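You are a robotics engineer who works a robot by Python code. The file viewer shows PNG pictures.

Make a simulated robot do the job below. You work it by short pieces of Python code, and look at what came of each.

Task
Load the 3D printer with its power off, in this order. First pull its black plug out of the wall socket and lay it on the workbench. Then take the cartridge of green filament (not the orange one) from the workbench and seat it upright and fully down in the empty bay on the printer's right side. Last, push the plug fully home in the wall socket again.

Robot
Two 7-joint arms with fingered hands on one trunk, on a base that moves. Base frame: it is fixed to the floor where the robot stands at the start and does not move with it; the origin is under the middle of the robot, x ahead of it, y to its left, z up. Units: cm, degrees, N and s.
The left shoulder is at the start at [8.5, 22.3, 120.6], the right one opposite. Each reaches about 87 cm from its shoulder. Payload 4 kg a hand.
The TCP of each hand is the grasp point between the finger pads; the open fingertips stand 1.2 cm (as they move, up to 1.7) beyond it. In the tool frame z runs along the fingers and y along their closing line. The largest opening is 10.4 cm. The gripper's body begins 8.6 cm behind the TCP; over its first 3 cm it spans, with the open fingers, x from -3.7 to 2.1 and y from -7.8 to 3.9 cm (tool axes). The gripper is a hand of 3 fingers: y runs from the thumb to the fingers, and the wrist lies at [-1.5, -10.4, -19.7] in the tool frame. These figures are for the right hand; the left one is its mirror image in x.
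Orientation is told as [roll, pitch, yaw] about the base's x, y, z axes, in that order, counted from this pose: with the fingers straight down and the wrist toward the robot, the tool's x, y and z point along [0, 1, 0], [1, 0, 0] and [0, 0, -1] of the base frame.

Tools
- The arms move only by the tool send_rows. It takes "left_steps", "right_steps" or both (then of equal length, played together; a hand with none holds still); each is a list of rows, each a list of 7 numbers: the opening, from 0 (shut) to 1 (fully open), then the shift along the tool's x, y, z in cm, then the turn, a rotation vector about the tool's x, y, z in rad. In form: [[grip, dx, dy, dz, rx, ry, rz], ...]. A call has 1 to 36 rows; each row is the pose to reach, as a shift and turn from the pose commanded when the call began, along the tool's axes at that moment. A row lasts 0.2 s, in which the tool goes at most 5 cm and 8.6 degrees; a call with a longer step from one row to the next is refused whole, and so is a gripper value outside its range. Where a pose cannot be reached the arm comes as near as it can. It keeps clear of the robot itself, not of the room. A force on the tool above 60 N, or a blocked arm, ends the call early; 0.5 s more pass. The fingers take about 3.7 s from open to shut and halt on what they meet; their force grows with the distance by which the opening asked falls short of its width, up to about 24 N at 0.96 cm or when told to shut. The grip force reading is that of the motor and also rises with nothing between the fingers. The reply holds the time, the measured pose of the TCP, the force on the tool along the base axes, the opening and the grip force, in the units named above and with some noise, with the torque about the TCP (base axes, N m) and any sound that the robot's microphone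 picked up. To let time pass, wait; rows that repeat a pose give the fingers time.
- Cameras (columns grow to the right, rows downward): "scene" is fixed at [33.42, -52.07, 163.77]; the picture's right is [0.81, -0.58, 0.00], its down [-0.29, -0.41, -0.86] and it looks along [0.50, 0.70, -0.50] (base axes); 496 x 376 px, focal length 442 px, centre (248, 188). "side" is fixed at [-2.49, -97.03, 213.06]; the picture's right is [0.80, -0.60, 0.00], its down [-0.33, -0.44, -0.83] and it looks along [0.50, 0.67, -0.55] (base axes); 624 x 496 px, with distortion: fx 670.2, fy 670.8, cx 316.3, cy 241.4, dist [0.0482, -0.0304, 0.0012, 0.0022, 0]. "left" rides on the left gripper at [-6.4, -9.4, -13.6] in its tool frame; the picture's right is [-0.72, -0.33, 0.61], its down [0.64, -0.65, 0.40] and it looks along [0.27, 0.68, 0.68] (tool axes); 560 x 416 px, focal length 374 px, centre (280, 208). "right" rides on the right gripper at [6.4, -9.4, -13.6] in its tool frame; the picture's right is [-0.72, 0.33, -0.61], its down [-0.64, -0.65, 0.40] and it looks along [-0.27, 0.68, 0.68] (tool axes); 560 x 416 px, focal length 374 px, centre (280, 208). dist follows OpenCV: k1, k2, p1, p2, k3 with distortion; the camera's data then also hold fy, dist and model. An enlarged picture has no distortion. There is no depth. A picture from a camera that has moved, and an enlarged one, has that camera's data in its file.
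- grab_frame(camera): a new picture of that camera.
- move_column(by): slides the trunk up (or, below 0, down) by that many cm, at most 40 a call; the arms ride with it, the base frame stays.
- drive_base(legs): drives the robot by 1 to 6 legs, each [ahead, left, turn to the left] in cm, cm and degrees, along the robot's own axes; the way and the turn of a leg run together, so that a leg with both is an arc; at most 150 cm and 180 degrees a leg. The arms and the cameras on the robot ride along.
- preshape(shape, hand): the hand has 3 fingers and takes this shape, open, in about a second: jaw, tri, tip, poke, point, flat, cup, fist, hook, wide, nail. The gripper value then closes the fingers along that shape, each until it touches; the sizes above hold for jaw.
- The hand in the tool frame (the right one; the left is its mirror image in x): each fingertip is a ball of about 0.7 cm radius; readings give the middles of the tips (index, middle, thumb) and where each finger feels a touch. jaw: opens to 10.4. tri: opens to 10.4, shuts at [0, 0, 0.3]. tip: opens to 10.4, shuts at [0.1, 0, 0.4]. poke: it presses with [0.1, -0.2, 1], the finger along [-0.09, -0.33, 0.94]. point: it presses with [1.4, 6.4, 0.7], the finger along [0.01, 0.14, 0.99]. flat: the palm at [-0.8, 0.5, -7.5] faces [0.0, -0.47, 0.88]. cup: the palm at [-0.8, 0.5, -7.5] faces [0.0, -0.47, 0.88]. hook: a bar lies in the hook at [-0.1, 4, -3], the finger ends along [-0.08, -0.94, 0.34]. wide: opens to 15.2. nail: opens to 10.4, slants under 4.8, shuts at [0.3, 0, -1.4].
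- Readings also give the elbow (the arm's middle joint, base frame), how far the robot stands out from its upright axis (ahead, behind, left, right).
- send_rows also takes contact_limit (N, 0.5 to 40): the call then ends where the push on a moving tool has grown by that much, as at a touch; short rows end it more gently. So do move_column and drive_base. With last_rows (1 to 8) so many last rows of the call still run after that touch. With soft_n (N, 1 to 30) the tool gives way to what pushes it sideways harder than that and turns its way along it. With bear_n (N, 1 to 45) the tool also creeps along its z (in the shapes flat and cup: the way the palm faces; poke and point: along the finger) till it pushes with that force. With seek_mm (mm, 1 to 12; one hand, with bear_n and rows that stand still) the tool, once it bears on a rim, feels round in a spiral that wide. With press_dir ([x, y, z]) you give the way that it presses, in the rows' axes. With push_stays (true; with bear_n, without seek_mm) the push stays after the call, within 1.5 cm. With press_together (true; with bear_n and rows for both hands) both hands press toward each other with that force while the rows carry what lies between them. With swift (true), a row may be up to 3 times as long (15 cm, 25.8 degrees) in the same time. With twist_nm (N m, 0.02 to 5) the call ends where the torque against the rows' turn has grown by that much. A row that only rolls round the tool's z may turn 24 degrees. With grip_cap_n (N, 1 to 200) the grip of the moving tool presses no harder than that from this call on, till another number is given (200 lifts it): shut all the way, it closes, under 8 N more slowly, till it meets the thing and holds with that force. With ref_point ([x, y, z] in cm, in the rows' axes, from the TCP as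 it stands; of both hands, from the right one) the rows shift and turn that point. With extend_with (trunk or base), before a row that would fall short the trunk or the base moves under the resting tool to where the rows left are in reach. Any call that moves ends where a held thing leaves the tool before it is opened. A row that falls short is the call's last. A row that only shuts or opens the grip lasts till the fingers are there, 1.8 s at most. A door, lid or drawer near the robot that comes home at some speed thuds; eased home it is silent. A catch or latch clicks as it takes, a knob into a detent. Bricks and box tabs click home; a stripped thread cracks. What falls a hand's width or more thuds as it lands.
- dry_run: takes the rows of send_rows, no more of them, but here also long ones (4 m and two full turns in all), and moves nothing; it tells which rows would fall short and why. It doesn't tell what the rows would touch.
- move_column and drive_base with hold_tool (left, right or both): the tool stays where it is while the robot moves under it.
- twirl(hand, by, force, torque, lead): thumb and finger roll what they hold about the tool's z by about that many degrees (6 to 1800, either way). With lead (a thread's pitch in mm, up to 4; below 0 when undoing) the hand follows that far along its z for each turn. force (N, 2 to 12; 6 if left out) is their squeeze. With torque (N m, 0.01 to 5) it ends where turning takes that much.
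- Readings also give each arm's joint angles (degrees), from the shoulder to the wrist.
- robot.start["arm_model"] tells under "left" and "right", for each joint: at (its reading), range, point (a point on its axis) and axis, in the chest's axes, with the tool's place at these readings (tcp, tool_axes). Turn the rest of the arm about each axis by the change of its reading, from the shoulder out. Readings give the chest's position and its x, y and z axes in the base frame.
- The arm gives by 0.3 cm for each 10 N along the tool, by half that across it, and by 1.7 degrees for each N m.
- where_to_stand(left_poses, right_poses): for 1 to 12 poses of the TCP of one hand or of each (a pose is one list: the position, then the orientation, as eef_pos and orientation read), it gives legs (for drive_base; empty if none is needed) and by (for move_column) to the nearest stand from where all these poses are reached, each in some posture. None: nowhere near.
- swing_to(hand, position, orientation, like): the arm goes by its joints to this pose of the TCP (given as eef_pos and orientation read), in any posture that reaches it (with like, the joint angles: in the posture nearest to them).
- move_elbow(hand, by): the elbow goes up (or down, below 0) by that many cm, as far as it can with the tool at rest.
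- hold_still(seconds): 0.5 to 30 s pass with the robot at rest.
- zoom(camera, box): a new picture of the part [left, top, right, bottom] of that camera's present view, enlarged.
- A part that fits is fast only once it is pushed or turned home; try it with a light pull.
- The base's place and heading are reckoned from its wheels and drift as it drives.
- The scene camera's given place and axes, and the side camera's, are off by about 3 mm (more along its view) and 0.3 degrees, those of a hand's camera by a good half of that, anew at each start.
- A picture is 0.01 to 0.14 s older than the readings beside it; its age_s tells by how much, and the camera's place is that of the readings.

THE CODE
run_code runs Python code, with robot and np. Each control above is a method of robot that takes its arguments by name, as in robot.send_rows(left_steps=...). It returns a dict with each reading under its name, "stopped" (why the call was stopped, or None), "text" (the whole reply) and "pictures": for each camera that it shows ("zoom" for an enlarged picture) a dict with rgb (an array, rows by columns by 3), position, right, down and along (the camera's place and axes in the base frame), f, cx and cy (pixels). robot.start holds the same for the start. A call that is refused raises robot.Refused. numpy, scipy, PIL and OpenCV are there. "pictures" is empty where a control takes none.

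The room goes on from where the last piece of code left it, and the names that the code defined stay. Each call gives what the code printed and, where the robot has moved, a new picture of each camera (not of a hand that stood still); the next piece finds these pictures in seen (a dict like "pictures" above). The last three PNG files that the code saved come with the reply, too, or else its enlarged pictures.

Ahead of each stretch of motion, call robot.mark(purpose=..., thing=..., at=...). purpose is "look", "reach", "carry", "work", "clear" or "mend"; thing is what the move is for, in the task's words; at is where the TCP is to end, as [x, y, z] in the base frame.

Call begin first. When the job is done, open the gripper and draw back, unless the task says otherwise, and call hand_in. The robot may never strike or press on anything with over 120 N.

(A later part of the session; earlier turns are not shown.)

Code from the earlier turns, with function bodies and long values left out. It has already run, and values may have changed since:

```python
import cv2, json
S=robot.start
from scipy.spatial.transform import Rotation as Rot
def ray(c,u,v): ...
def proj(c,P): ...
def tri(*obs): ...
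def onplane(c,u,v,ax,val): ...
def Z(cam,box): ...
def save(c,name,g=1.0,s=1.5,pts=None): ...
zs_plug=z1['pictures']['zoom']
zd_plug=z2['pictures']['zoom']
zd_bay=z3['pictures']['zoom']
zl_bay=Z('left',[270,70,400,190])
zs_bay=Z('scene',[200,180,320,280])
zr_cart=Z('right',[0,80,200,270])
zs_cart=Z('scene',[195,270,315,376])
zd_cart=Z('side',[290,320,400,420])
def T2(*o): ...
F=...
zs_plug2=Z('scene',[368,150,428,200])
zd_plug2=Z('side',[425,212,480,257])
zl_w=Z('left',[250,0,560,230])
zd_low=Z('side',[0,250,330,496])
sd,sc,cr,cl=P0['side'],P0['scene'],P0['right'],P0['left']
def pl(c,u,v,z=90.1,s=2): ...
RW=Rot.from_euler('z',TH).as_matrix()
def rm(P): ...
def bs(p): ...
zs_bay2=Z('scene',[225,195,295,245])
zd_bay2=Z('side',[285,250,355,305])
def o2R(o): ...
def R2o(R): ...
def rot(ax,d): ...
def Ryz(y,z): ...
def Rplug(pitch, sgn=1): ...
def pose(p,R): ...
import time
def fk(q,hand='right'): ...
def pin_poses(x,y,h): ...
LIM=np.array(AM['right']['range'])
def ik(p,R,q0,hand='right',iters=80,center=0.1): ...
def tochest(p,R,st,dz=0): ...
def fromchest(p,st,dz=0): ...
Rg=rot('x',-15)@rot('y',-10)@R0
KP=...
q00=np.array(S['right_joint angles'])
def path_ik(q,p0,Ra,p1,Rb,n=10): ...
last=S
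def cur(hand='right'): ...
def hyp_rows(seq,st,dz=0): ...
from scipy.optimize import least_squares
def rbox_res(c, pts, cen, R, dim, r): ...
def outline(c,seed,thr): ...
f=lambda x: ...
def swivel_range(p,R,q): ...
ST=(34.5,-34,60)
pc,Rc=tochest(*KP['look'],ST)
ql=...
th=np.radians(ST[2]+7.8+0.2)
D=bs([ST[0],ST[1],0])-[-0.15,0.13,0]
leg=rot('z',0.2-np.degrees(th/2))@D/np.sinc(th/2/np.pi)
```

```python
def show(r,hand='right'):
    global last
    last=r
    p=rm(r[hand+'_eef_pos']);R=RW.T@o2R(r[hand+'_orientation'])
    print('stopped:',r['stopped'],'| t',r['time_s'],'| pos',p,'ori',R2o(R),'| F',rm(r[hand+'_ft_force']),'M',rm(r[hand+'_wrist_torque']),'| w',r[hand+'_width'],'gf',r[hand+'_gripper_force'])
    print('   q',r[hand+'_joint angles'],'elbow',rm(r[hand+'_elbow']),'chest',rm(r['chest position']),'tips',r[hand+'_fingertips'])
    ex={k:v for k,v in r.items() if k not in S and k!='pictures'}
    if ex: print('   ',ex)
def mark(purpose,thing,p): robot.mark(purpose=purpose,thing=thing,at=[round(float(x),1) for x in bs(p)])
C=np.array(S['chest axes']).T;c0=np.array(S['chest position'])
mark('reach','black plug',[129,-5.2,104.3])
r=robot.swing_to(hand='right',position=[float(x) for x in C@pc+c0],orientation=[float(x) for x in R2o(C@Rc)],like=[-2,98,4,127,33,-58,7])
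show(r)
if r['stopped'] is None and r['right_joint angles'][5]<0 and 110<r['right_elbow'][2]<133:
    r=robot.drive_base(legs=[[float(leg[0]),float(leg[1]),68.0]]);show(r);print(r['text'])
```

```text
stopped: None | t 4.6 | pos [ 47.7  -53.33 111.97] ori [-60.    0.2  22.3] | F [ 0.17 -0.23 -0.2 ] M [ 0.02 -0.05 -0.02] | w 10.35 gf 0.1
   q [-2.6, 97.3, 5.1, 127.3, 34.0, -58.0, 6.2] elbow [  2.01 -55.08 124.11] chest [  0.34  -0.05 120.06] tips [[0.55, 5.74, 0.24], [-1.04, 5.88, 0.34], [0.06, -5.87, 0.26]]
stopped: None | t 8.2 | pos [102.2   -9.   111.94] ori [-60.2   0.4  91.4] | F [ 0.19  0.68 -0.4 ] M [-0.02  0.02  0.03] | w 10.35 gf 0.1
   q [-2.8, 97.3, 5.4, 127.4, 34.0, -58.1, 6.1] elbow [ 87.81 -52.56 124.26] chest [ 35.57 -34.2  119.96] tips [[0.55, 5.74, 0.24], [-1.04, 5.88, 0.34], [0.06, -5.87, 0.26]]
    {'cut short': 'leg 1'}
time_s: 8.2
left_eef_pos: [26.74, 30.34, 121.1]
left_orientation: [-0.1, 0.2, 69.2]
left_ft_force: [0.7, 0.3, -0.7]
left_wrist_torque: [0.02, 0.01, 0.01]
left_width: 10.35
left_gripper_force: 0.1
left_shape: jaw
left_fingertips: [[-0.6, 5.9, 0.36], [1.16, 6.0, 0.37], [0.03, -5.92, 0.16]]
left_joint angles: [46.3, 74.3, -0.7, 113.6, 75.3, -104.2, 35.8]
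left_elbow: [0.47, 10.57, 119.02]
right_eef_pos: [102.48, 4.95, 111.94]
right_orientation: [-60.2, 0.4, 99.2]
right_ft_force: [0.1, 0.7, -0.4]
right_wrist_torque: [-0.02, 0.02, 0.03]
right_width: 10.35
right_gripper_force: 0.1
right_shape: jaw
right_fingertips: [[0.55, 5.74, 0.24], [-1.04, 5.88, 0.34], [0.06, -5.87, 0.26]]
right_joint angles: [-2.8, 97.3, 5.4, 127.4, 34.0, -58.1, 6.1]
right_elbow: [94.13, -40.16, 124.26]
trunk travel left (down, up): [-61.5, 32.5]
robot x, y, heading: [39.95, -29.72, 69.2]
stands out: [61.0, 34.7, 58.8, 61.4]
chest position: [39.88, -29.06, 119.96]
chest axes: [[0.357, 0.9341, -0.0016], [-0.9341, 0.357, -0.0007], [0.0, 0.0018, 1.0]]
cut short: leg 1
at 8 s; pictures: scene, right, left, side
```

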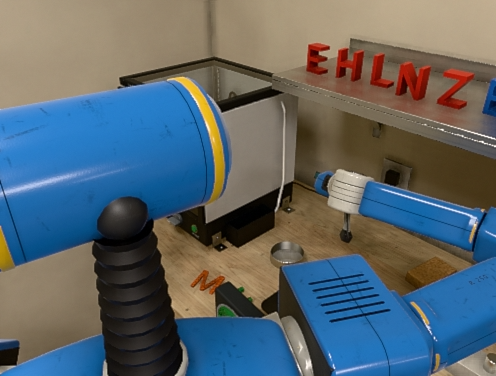

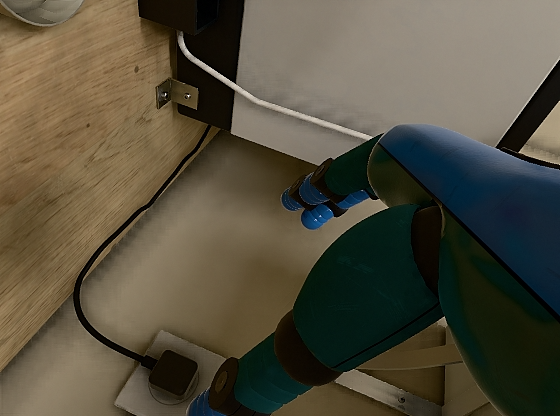

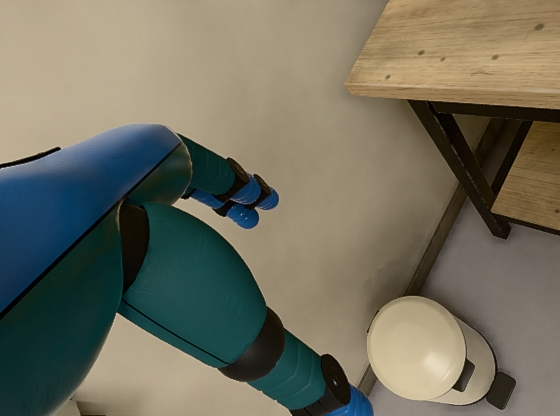

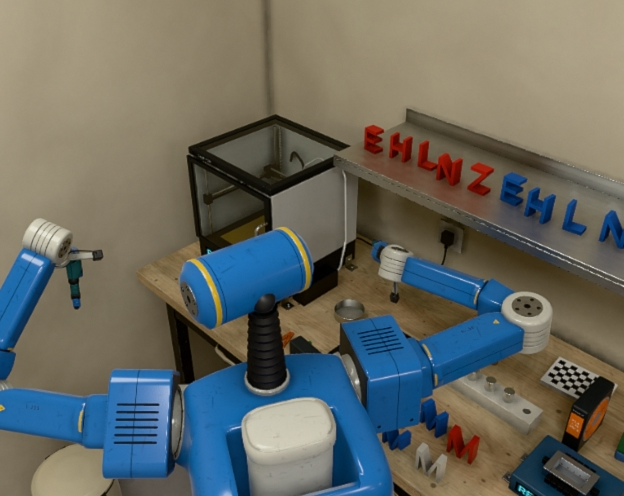

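```python
P1=dict(seen)
h1_plug=Z('right',[105,320,230,416]);h1_br=Z('right',[120,0,300,140])
zs_cart1=Z('scene',[195,270,315,376])
save(h1_plug,'a.png',0.5,2);save(h1_br,'b.png',0.5,2);save(zs_cart1,'c.png',0.6,2)
```

```text
at 8 s; pictures: a.png, b.png, c.png
```

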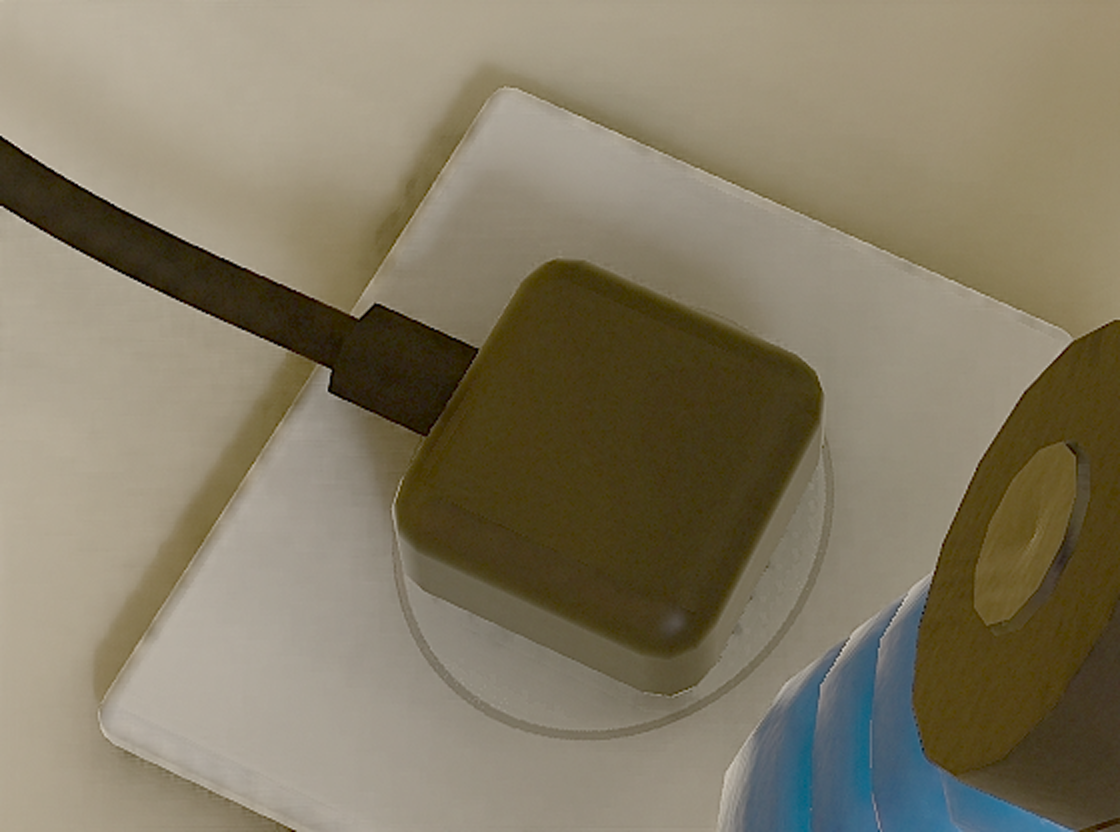

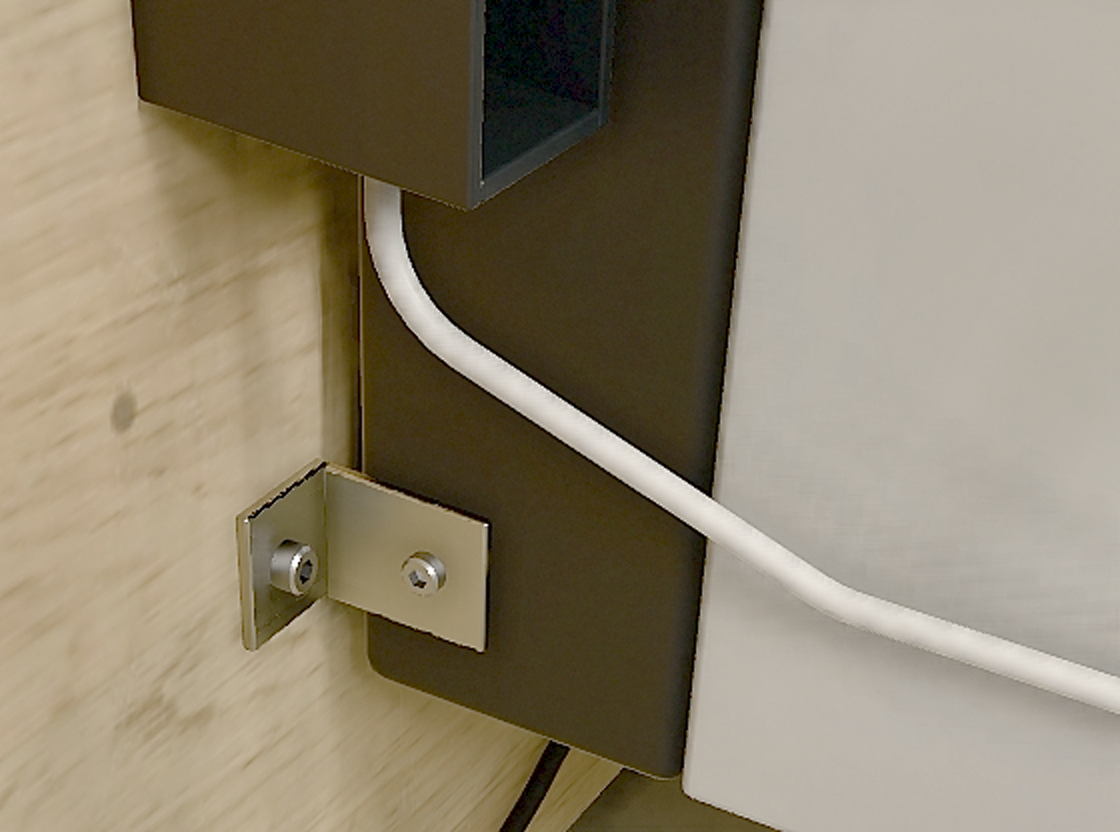

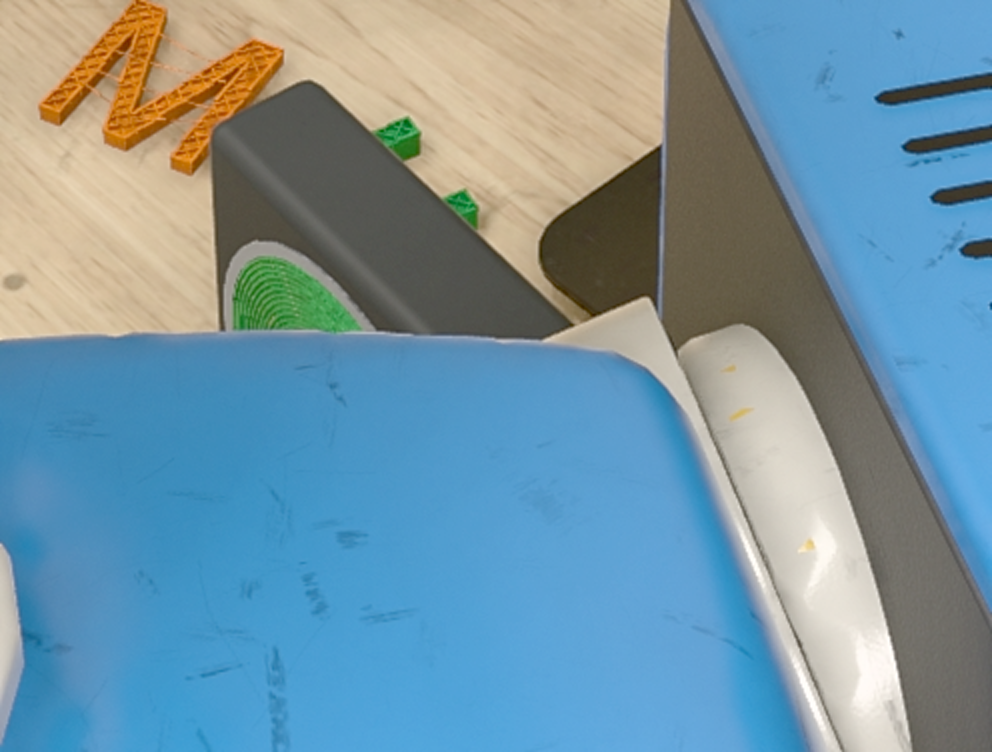

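```python
zs_bay3=Z('scene',[205,195,300,260]);l1=Z('left',[335,0,560,130]);zd_c=Z('side',[130,255,250,350])
save(zs_bay3,'a.png',0.4,2);save(l1,'b.png',1,2);save(zd_c,'c.png',0.8,2)
```

```text
at 8 s; pictures: a.png, b.png, c.png
```

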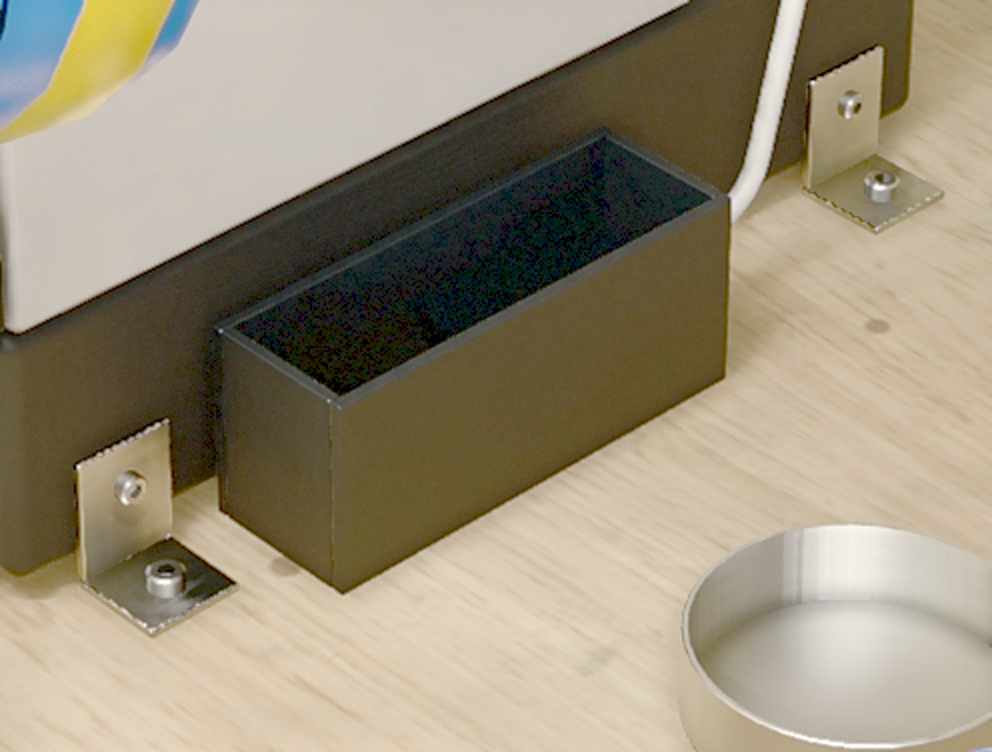

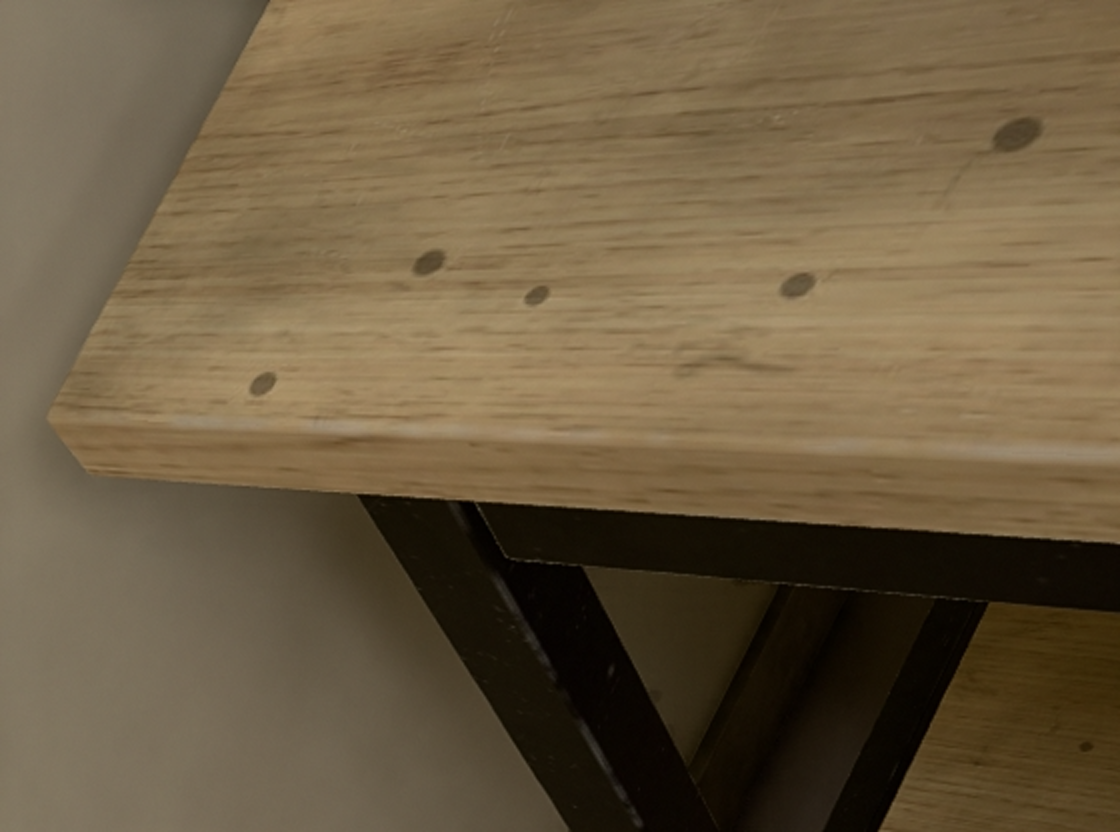

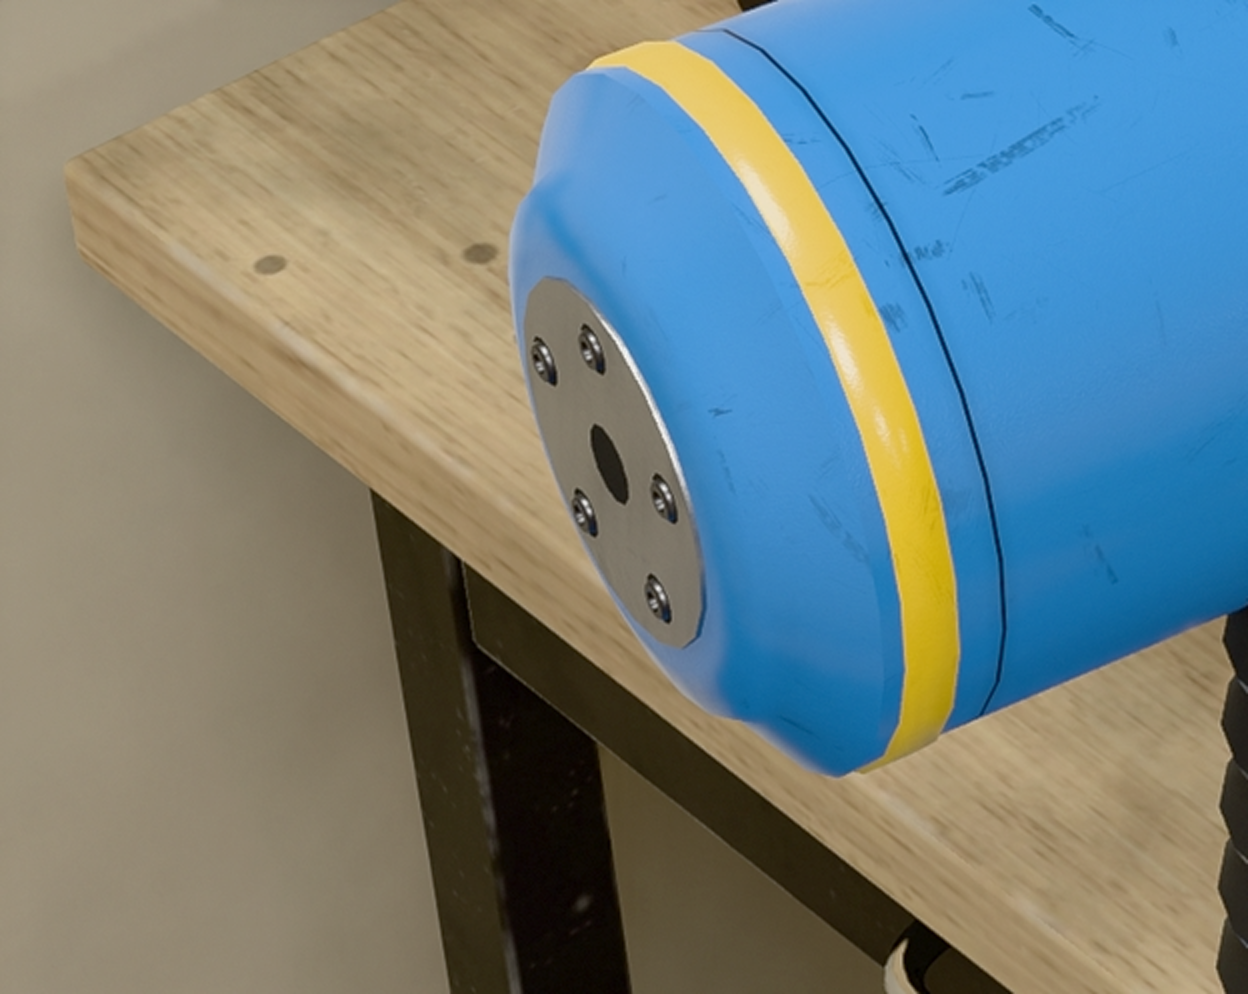

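```python
def tag(cam,old,view,*cs):
    for c in cs: c['tag']=(cam,old,view)
tag('scene',1,None,zs_plug,zs_bay,zs_cart,zs_plug2,zs_bay2,zs_bay3,zs_cart1,sc)
tag('side',1,None,zd_plug,zd_bay,zd_cart,zd_plug2,zd_bay2,zd_low,zd_c,sd)
tag('left',1,'l0',zl_bay,zl_w,cl);tag('right',1,'r0',zr_cart,cr)
tag('left',0,'l1',l1);tag('right',0,'r1',h1_plug,h1_br)
class BA:
    def __init__(s): s.v={};s.prior={};s.terms={}
    def var(s,n,x,sig=None):
        if n not in s.v: s.v[n]=np.atleast_1d(np.array(x,float))
        if sig is not None: s.prior[n]=(np.atleast_1d(np.array(x,float)),np.array(sig,float))
    def cam(s,c,V=None):
        V=V or s.v;cam,old,view=c['tag'];e=V[cam]+(V[view] if view else 0)
        A=np.array([c['right'],c['down'],c['along']]).T;o=c['position']+A@e[:3];A=A@cv2.Rodrigues(np.radians(e[3:]))[0]
        if old:
            Q=cv2.Rodrigues(np.array([0,0,np.radians(V['odo'][2])]))[0];o=Q@(o-[40,-30,0])+[40+V['odo'][0],-30+V['odo'][1],0];A=Q@A
        d=dict(c);d.update(position=o,right=A[:,0],down=A[:,1],along=A[:,2]);return d
    def solve(s,verbose=True):
        ks=list(s.v);sz=np.cumsum([0]+[len(s.v[k]) for k in ks])
        def un(x): return {k:x[sz[i]:sz[i+1]] for i,k in enumerate(ks)}
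        def f(x):
            V=un(x);return np.concatenate([t(V) for t in s.terms.values()]+[(V[k]-m)/g for k,(m,g) in s.prior.items()])
        r=least_squares(f,np.concatenate([s.v[k] for k in ks]),loss='soft_l1',f_scale=2,max_nfev=15,x_scale='jac')
        s.v=un(r.x);s.sd=un(np.sqrt(np.diag(np.linalg.pinv(r.jac.T@r.jac))))
        if verbose: print({k:round(float(np.sqrt(np.mean(t(s.v)**2))),1) for k,t in s.terms.items()})
B=BA()
for c in ('scene','side'):B.var(c,np.zeros(6),[.3,.3,.6,.3,.3,.3])
for c in ('left','right'):B.var(c,np.zeros(6),[.17,.17,.3,.17,.17,.17])
VS=[.04,.04,.04,.06,.06,.06]
for c in ('l0','r0','l1','r1'):B.var(c,np.zeros(6),VS)
B.var('odo',[0,0,0],[2,2,2]);B.var('psi',[0],[5]);B.var('zb',[90.1],[2])
def pterm(name,fP,obs,sig=1.0):
    def t(V):
        P=bs(fP(V));return np.concatenate([(proj(B.cam(c,V),P)-[u/2,v/2])/sig for c,u,v in obs])
    B.terms[name]=t
def free(name,obs,bench=False,sig=1.0):
    P=rm(T2(*obs)[0]) if not bench else rm(pl(*obs[0]))
    B.var(name,P[:2] if bench else P);pterm(name,(lambda V:np.r_[V[name],V['zb']]) if bench else (lambda V:V[name]),obs,sig)
def RZ(a): a=np.radians(a);return np.array([[np.cos(a),-np.sin(a),0],[np.sin(a),np.cos(a),0],[0,0,1]])
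B.var('bay',[95.6,16.8,95.75,14.2,4.8,0.35])
def bayc(su,sv,top=1,inner=0):
    return lambda V:np.r_[V['bay'][:2],V['bay'][2] if top else V['zb'][0]]+RZ(V['psi'][0])@[su*(V['bay'][3]/2-inner*V['bay'][5]),sv*(V['bay'][4]/2-inner*V['bay'][5]),0]
BO={(1,-1,1,0):[(zl_bay,344,110),(zs_bay3,729,197),(zd_bay2,944,360),(h1_br,470,210)],
(-1,-1,1,0):[(zl_bay,650,326),(zs_bay3,342,406),(zd_bay2,333,726)],
(1,1,1,0):[(zs_bay3,605,128),(zd_bay2,737,238),(h1_br,609,124)],
(-1,1,1,0):[(zs_bay3,211,325)],
(1,-1,0,0):[(zs_bay3,724,377),(zd_bay2,939,642),(h1_br,139,98)],
(-1,-1,0,0):[(zl_bay,773,470),(zs_bay3,343,594)],
(1,-1,1,1):[(zl_bay,341,124),(zs_bay3,710,198),(zd_bay2,912,359),(h1_br,483,184)],
(-1,-1,1,1):[(zl_bay,631,331),(zs_bay3,341,394),(zd_bay2,333,705)],
(1,1,1,1):[(zs_bay3,604,139),(zd_bay2,737,257),(h1_br,599,108)],
(-1,1,1,1):[(zs_bay3,233,326)]}
for k,o in BO.items(): pterm('bay%d%d%d%d'%k,bayc(*k),o)
free('screw',[(zl_bay,224,190),(zs_bay2,912,214),(zd_bay2,1195,293),(h1_br,307,572)])
free('screw2',[(h1_br,418,578),(zs_bay2,879,118),(zd_bay2,1152,176)])
free('screw3',[(zl_bay,748,623),(zs_bay3,165,571)])
free('brt1',[(h1_br,486,523),(zs_bay2,817,84),(zd_bay2,1075,139)]);free('brt2',[(h1_br,483,651),(zs_bay2,914,36),(zd_bay2,1193,74)])
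free('knot',[(zl_bay,412,147),(zs_bay2,906,414),(zd_bay2,1186,548),(h1_br,123,409)],True,1.5)
for k in ('d1','d2','d3','d4','E1','E2'): free(k,F[k])
free('knot2',F['knot2'],True)
for i,(a,b) in enumerate([((262,383),(587,175)),((429,262),(663,171)),((537,295),(681,201)),((798,285),(739,242)),((1017,134),(815,237))]):
    free('k%d'%i,[(l1,*a),(zd_low,*b)],True)
free('knot3',[(zl_w,1050,605),(zs_cart1,13,281)],True)
# plug, ring, plate
B.var('plug',[129,-5,104.3]);B.var('pdim',[2.4,3.4,3.8,0.5]);B.var('ring',[2.6,0.0],[1,0.1])
def plugterm(name,c,pts,sig=0.03):
    pts=np.array(pts)/2
    B.terms[name]=lambda V:rbox_res(B.cam(c,V),pts,V['plug'],RZ(V['psi'][0]),V['pdim'][:3],V['pdim'][3])/sig
def ringterm(name,c,pts,sig=0.03):
    def t(V):
        cc=B.cam(c,V);Q=RW@RZ(V['psi'][0]);cen=bs(V['plug'])+Q[:,0]*(V['pdim'][0]/2+V['ring'][1]);out=[]
        for u,v in pts:
            o,d=ray(cc,u/2,v/2);P=o+d*((cen-o)@Q[:,0])/(d@Q[:,0]);out.append(np.linalg.norm(P-cen)-V['ring'][0])
        return np.array(out)/sig
    B.terms[name]=t
plugterm('pl_s',zs_plug2,[(345,306),(385,292),(450,315),(510,338),(529,360),(517,435),(501,512),(475,536),(438,554),(320,513),(291,480),(302,400),(317,326)])
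plugterm('pl_d',zd_plug2,[(430,414),(480,393),(570,430),(645,463),(668,492),(656,600),(643,700),(605,734),(548,759),(410,700),(360,645),(371,545),(385,446)])
plugterm('pl_1',h1_plug,[(565,259),(680,302),(790,353),(822,390),(824,455),(772,562),(718,664),(668,696),(540,650),(420,592),(398,520),(455,390),(520,285)])
ringterm('rg_s',zs_plug2,[(420,271),(500,297),(555,365),(568,430),(545,495),(370,284)])
ringterm('rg_d',zd_plug2,[(525,366),(620,402),(695,490),(723,595),(690,682),(460,385)])
ringterm('rg_1',h1_plug,[(403,600),(460,688),(580,736),(760,663),(822,550),(829,470)])
# cartridge
B.var('cart',[66,-11.3,-5]);B.var('cdim',[3.6,13,14,0.5])
def cartterm(name,c,pts,sig=0.04):
    pts=np.array(pts)/2
    B.terms[name]=lambda V:rbox_res(B.cam(c,V),pts,np.r_[V['cart'][:2],V['zb']+V['cdim'][2]/2],RZ(V['cart'][2]),V['cdim'][:3],V['cdim'][3])/sig
cartterm('ca_s',zs_cart,[(260,101),(305,81),(350,114),(520,275),(580,332),(594,360),(590,500),(584,670),(540,718),(488,744),(380,630),(260,497),(212,145),(218,280)])
cartterm('ca_d',zd_cart,[(240,200),(400,336),(500,422),(511,450),(509,620),(505,815),(455,862),(400,888)])
cartterm('ca_r',zr_cart,[(10,70),(45,57),(170,133),(560,434),(594,472),(480,635),(380,746),(343,771),(200,678),(20,552)])
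t=time.time();B.solve();print(time.time()-t)
def rep(*ks):
    for k in ks: print(k,B.v[k],'+-',B.sd[k])
rep('scene','side','left','right','odo','psi','zb','bay','plug','pdim','ring','cart','cdim')
```

```text
{'bay1-110': 0.5, 'bay-1-110': 0.8, 'bay1110': 0.7, 'bay-1110': 0.8, 'bay1-100': 0.6, 'bay-1-100': 0.6, 'bay1-111': 1.0, 'bay-1-111': 0.6, 'bay1111': 0.6, 'bay-1111': 0.2, 'screw': 0.4, 'screw2': 0.5, 'screw3': 0.5, 'brt1': 0.5, 'brt2': 0.5, 'knot': 0.6, 'd1': 0.3, 'd2': 0.3, 'd3': 0.2, 'd4': 0.5, 'E1': 0.1, 'E2': 0.2, 'knot2': 0.2, 'k0': 0.2, 'k1': 0.3, 'k2': 0.1, 'k3': 0.0, 'k4': 0.2, 'knot3': 0.1, 'pl_s': 0.7, 'pl_d': 0.7, 'pl_1': 0.7, 'rg_s': 0.6, 'rg_d': 0.4, 'rg_1': 0.6, 'ca_s': 0.6, 'ca_d': 0.5, 'ca_r': 1.5}
9.339211702346802
scene [ 0.28  0.2  -0.44 -0.06 -0.04 -0.13] +- [0.16 0.17 0.23 0.09 0.09 0.09]
side [-0.14  0.09 -0.33 -0.05 -0.02 -0.07] +- [0.23 0.23 0.39 0.08 0.09 0.1 ]
left [-0.01 -0.08  0.19 -0.02 -0.    0.09] +- [0.14 0.15 0.23 0.13 0.13 0.14]
right [-0.2  -0.26  0.66  0.1  -0.06 -0.  ] +- [0.14 0.14 0.22 0.12 0.12 0.11]
odo [-0.15 -0.08  0.1 ] +- [0.36 0.3  0.2 ]
psi [-0.01] +- [0.22]
zb [89.62] +- [0.22]
bay [95.62 16.82 95.57 14.19  4.89  0.36] +- [0.17 0.25 0.2  0.06 0.03 0.02]
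plug [127.89  -5.83 104.7 ] +- [0.25 0.25 0.18]
pdim [2.44 3.64 4.08 0.73] +- [0.06 0.04 0.04 0.06]
ring [ 2.51 -0.02] +- [0.01 0.04]
cart [ 66.68 -11.12  -5.97] +- [0.22 0.25 0.27]
cdim [ 3.74 13.09 13.61  0.73] +- [0.06 0.07 0.08 0.08]
at 8 s; pictures: none, as the robot has not moved
```

```python
from scipy.interpolate import CubicSpline, PchipInterpolator
from scipy.spatial.transform import RotationSpline, Slerp
def curm():
    p,R=cur();return rm(p),RW.T@R
def plan(wps,g0,vmax=3.5,wmax=6.5,start=None,nmin=2):
    p0,Ra=start or curm()
    P=np.array([p0]+[w[0] for w in wps],float);Rs=Rot.from_matrix([Ra]+[w[1] for w in wps]);G=[g0]+[w[2] for w in wps]
    d=[max(np.linalg.norm(P[i+1]-P[i])/vmax,np.degrees((Rs[i+1]*Rs[i].inv()).magnitude())/wmax,0.05) for i in range(len(wps))]
    s=np.r_[0,np.cumsum(d)];n=max(nmin,int(np.ceil(s[-1]+1.5)))
    w=np.minimum(1,np.minimum(np.arange(n)+1,n-np.arange(n))/2.4);t=np.minimum(np.cumsum(w)/w.sum()*s[-1],s[-1])
    ps=PchipInterpolator(s,P)(t);rs=Slerp(s,Rs)(t).as_matrix();gs=np.interp(t,s,G)
    return list(zip(ps,rs,gs))
def rows_of(path,start=None):
    p0,Ra=start or curm()
    return [[float(np.clip(g,0,1))]+[float(x) for x in np.r_[Ra.T@(np.array(p)-p0),Rot.from_matrix(Ra.T@R).as_rotvec()]] for p,R,g in path]
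def run(path,start=None,check=True,**kw):
    rows=rows_of(path,start)
    if check:
        d=robot.dry_run(right_steps=rows)['text'].split('\n')[0]
        if 'every row' not in d: print('NOT RUN',d);return None
    r=robot.send_rows(right_steps=rows,**kw);show(r);return r
Rp=Rplug(30)
pg=B.v['plug'].copy()
pre=pg-6.5*Rp[:,2]
path=plan([(pre,Rp,0.68)],1.0);print(len(path),pre)
r=run(path)
h2_plug=Z('right',[110,225,330,405]);tag('right',0,'r2',h2_plug);B.var('r2',np.zeros(6),VS)
save(h2_plug,'a.png',0.5,2)
```

```text
8 [122.26  -5.83 107.95]
stopped: None | t 10.9 | pos [122.34  -5.81 107.92] ori [-59.8  -0.2  90.2] | F [-0.51 -0.03  1.  ] M [-0.02  0.    0.  ] | w 6.96 gf 0.0
   q [28.3, 81.4, -22.1, 83.5, 43.7, -36.8, -26.2] elbow [ 90.27 -44.32 117.25] chest [ 35.65 -34.2  119.9 ] tips [[0.61, 4.31, 0.37], [-1.08, 4.25, 0.41], [0.06, -4.25, 0.26]]
    {"right joints allow a turn about the tool's z of": [220.0, -160.0]}
at 11 s; pictures: scene, right, side, a.png
```

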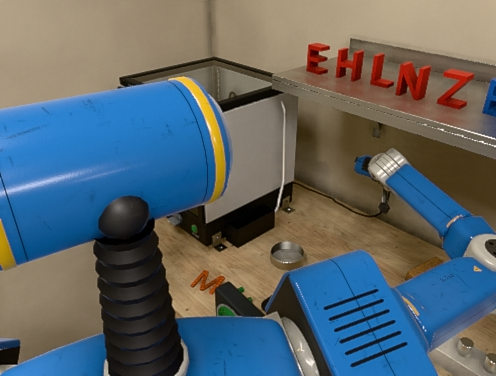

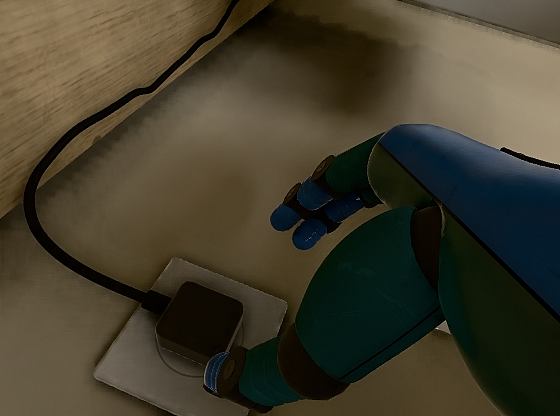

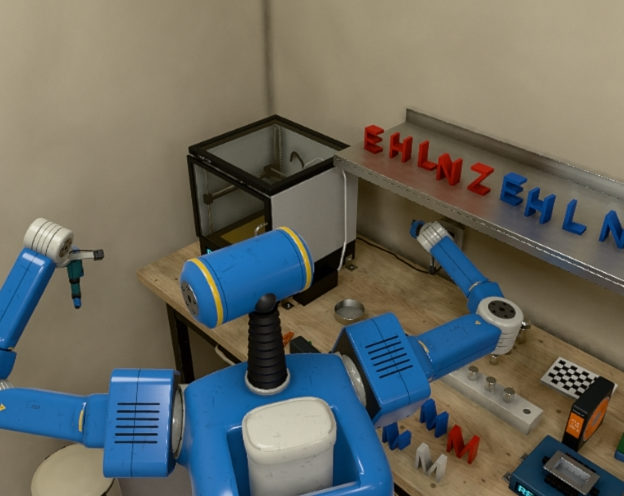

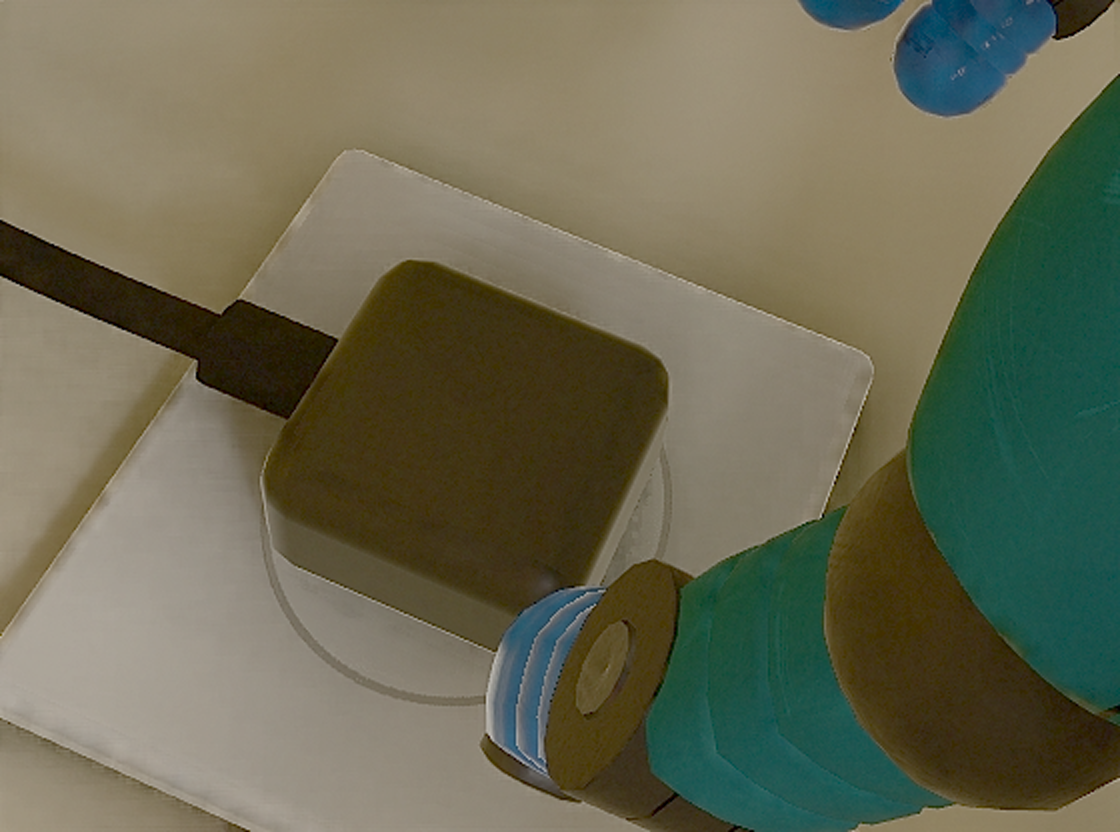

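```python
plugterm('pl_2',h2_plug,[(415,260),(520,296),(635,345),(668,385),(665,440),(632,512),(603,578),(480,646),(380,605),(290,565),(266,490),(270,452),(325,360),(378,282)],0.02)
ringterm('rg_2',h2_plug,[(268,545),(305,635),(380,690),(450,702),(668,500),(663,545)],0.02)
B.var('plate',[1.0,8.6,8.6,0.4],[.5,1,1,.2])
def plateterm(name,c,pts,sig=0.03):
    pts=np.array(pts)/2
    B.terms[name]=lambda V:rbox_res(B.cam(c,V),pts,V['plug']+RZ(V['psi'][0])@[V['pdim'][0]/2+V['plate'][0]/2+V['ring'][1],0,0],RZ(V['psi'][0]),V['plate'][:3],V['plate'][3])/sig
plateterm('pt_2',h2_plug,[(10,622),(150,422),(260,268),(330,170),(390,159),(600,244),(845,345),(866,397),(826,505),(30,733),(230,823)],0.02)
plateterm('pt_1',h1_plug,[(112,692),(280,422),(400,240),(480,112),(540,98),(800,214),(1040,320),(130,755),(280,823)])
plateterm('pt_s',zs_plug2,[(281,145),(223,490),(245,526),(590,666),(636,645),(711,285),(685,249),(330,119)])
plateterm('pt_d',zd_plug2,[(350,175),(296,650),(320,686),(770,905),(830,880),(897,390),(875,362),(410,147)])
B.solve();rep('scene','side','left','right','odo','psi','zb','bay','plug','pdim','ring','plate','cart','cdim')
h2_tip=Z('right',[250,180,350,260]);tag('right',0,'r2',h2_tip)
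p,R=cur();tips2=[p+R@np.array(t) for t in last['right_fingertips']]
print([2*proj(h2_tip,t) for t in tips2],[2*proj(B.cam(h2_tip),t) for t in tips2])
save(h2_tip,'a.png',0.6,2,tips2)
```

```text
{'bay1-110': 0.5, 'bay-1-110': 0.8, 'bay1110': 0.7, 'bay-1110': 1.0, 'bay1-100': 0.6, 'bay-1-100': 0.5, 'bay1-111': 0.9, 'bay-1-111': 0.6, 'bay1111': 0.6, 'bay-1111': 0.3, 'screw': 0.5, 'screw2': 0.4, 'screw3': 0.5, 'brt1': 0.4, 'brt2': 0.4, 'knot': 0.6, 'd1': 0.2, 'd2': 0.2, 'd3': 0.2, 'd4': 0.4, 'E1': 0.1, 'E2': 0.3, 'knot2': 0.4, 'k0': 0.1, 'k1': 0.2, 'k2': 0.1, 'k3': 0.1, 'k4': 0.1, 'knot3': 0.3, 'pl_s': 0.7, 'pl_d': 0.7, 'pl_1': 0.6, 'rg_s': 0.7, 'rg_d': 0.6, 'rg_1': 0.6, 'ca_s': 0.5, 'ca_d': 0.4, 'ca_r': 1.3, 'pl_2': 0.8, 'rg_2': 0.5, 'pt_2': 0.6, 'pt_1': 0.6, 'pt_s': 0.8, 'pt_d': 0.5}
scene [ 0.23  0.12 -0.49 -0.1  -0.05  0.02] +- [0.15 0.16 0.21 0.08 0.09 0.08]
side [-0.07  0.16 -0.15 -0.04 -0.06  0.08] +- [0.22 0.22 0.32 0.07 0.08 0.08]
left [-0.01 -0.08  0.13  0.02  0.04  0.13] +- [0.14 0.14 0.22 0.12 0.13 0.14]
right [-0.13 -0.23  0.29  0.02 -0.1  -0.  ] +- [0.12 0.13 0.19 0.1  0.09 0.08]
odo [ 0.12 -0.26  0.21] +- [0.31 0.26 0.17]
psi [-0.01] +- [0.16]
zb [89.73] +- [0.19]
bay [95.57 16.67 95.67 14.14  4.88  0.36] +- [0.14 0.22 0.17 0.05 0.03 0.02]
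plug [127.62  -6.04 104.83] +- [0.15 0.18 0.15]
pdim [2.44 3.61 4.03 0.7 ] +- [0.05 0.03 0.03 0.04]
ring [ 2.49 -0.  ] +- [0.01 0.03]
plate [0.98 8.39 8.39 0.3 ] +- [0.05 0.05 0.04 0.06]
cart [ 66.7  -11.22  -5.92] +- [0.18 0.22 0.21]
cdim [ 3.75 13.12 13.6   0.74] +- [0.06 0.07 0.08 0.08]
[array([352.75, 396.15]), array([572.13, 607.28]), array([-270.71, 2010.22])] [array([385.85, 442.71]), array([607.69, 656.  ]), array([-240.56, 2107.21])]
at 11 s; pictures: a.png
```

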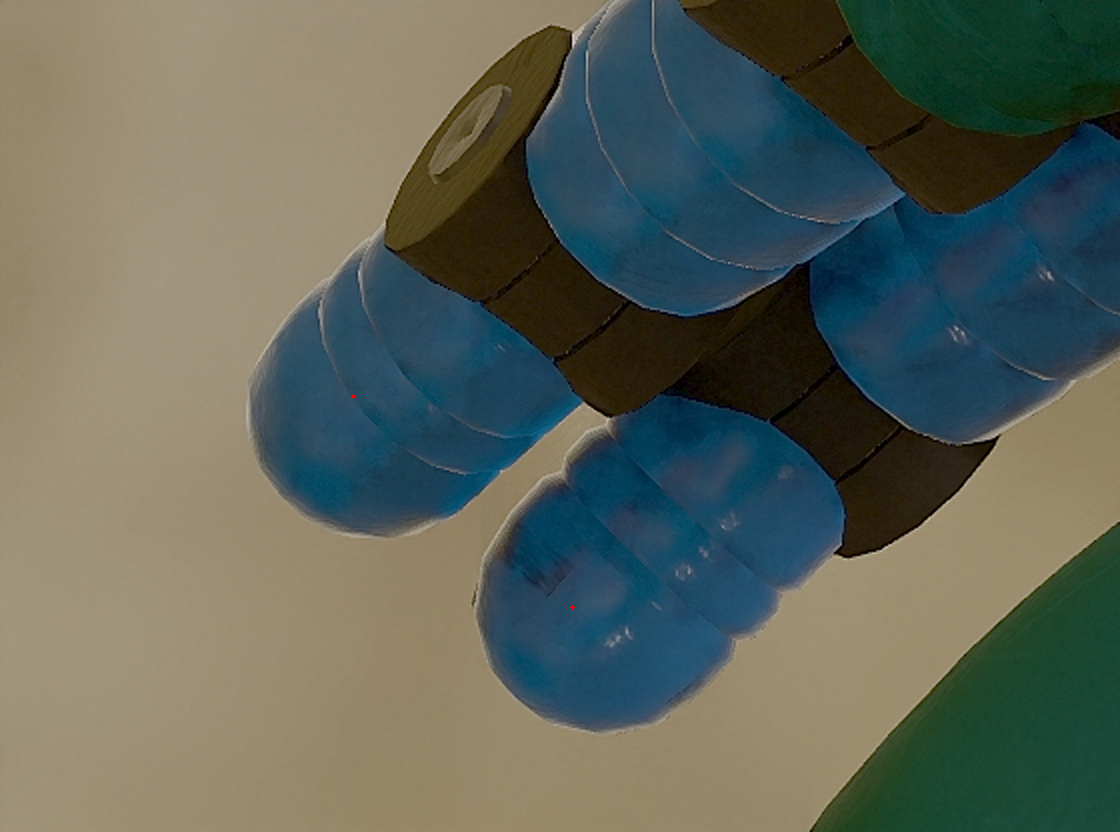

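```python
pterm('tipA',lambda V:rm(tips2[0]),[(h2_tip,378,405)],7);pterm('tipB',lambda V:rm(tips2[1]),[(h2_tip,607,598)],7)
B.solve(False);rep('scene','side','left','right','odo','psi','zb','bay','plug','pdim','cart','cdim','r0','r1','r2')
print(B.terms['tipA'](B.v),B.terms['tipB'](B.v))
```

```text
scene [ 0.09  0.14 -0.68 -0.1  -0.09  0.08] +- [0.14 0.15 0.17 0.08 0.09 0.08]
side [-0.13  0.17 -0.22 -0.05 -0.11  0.14] +- [0.22 0.22 0.31 0.07 0.08 0.08]
left [ 0.05 -0.04 -0.15  0.02  0.12  0.18] +- [0.14 0.13 0.17 0.12 0.13 0.14]
right [-0.1  -0.02  0.01  0.01 -0.1   0.03] +- [0.07 0.07 0.15 0.1  0.09 0.08]
odo [ 0.62 -0.68  0.34] +- [0.26 0.24 0.16]
psi [0.05] +- [0.16]
zb [89.93] +- [0.12]
bay [95.48 16.23 95.85 14.09  4.87  0.36] +- [0.12 0.16 0.1  0.05 0.03 0.02]
plug [127.53  -6.38 104.95] +- [0.13 0.11 0.06]
pdim [2.44 3.61 4.02 0.7 ] +- [0.05 0.03 0.03 0.04]
cart [ 66.74 -11.68  -5.98] +- [0.17 0.17 0.22]
cdim [ 3.77 13.1  13.58  0.75] +- [0.05 0.07 0.08 0.07]
r0 [-0.   -0.   -0.    0.02 -0.02 -0.01] +- [0.04 0.04 0.04 0.06 0.06 0.06]
r1 [ 0.   -0.01  0.01 -0.01  0.02  0.02] +- [0.03 0.04 0.04 0.05 0.05 0.06]
r2 [-0.01  0.01 -0.   -0.01 -0.01 -0.01] +- [0.03 0.04 0.04 0.06 0.06 0.06]
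[ 0.22 -0.4 ] [-0.48  0.89]
at 11 s; pictures: none, as the robot has not moved
```

```python
Rp=Rplug(20);pg=np.array([127.1,-6.36,104.95])
mark('reach','black plug',pg)
r=run(plan([(pg,Rp,0.52)],0.68,vmax=1.8,wmax=3))
if r and r['stopped'] is None and np.linalg.norm(r['right_ft_force'])<4:
    h3_plug=Z('right',[160,175,380,375]);tag('right',0,'r3',h3_plug);B.var('r3',np.zeros(6),VS);read3=r
    r=robot.send_rows(right_steps=[[0.0,0,0,0,0,0,0]]);show(r)
    h4_plug=Z('right',[160,175,380,375]);tag('right',0,'r4',h4_plug);read4=r
    save(h3_plug,'a.png',0.5,2);save(h4_plug,'b.png',0.5,2)
```

```text
stopped: None | t 12.4 | pos [127.14  -6.34 104.9 ] ori [-70.1   0.1  89.8] | F [-0.44 -0.24  0.9 ] M [-0.01  0.    0.01] | w 5.37 gf 0.0
   q [26.8, 74.1, -21.6, 74.0, 26.7, -26.3, -25.1] elbow [ 90.07 -43.13 113.45] chest [ 35.65 -34.19 119.9 ] tips [[0.59, 3.4, 0.38], [-1.07, 3.48, 0.43], [-0.01, -3.49, 0.31]]
    {'right_touch': [None, [-1.46, 3.45, 1.22], None], "right joints allow a turn about the tool's z of": [60.0, -120.0]}
stopped: None | t 14.1 | pos [127.24  -6.38 104.88] ori [-70.    0.1  89.8] | F [ 0.79 -0.11 -0.4 ] M [-0.03 -0.02  0.01] | w 2.82 gf 24.4
   q [26.8, 74.0, -21.6, 73.9, 26.6, -26.3, -25.1] elbow [ 90.28 -42.85 113.49] chest [ 35.66 -34.17 119.9 ] tips [[0.67, 2.04, 0.35], [-1.07, 2.03, 0.44], [0.02, -2.35, 0.32]]
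    {'left_mean force': [-0.2, -0.01, -0.26], 'right_mean force': [-0.05, 0.6, -0.05], 'right_touch': [[0.64, 1.68, 0.45], [-1.1, 1.65, 0.42], [0.02, -2.02, 0.29]], "right joints allow a turn about the tool's z of": [60.0, -120.0]}
at 14 s; pictures: scene, right, side, a.png, b.png
```

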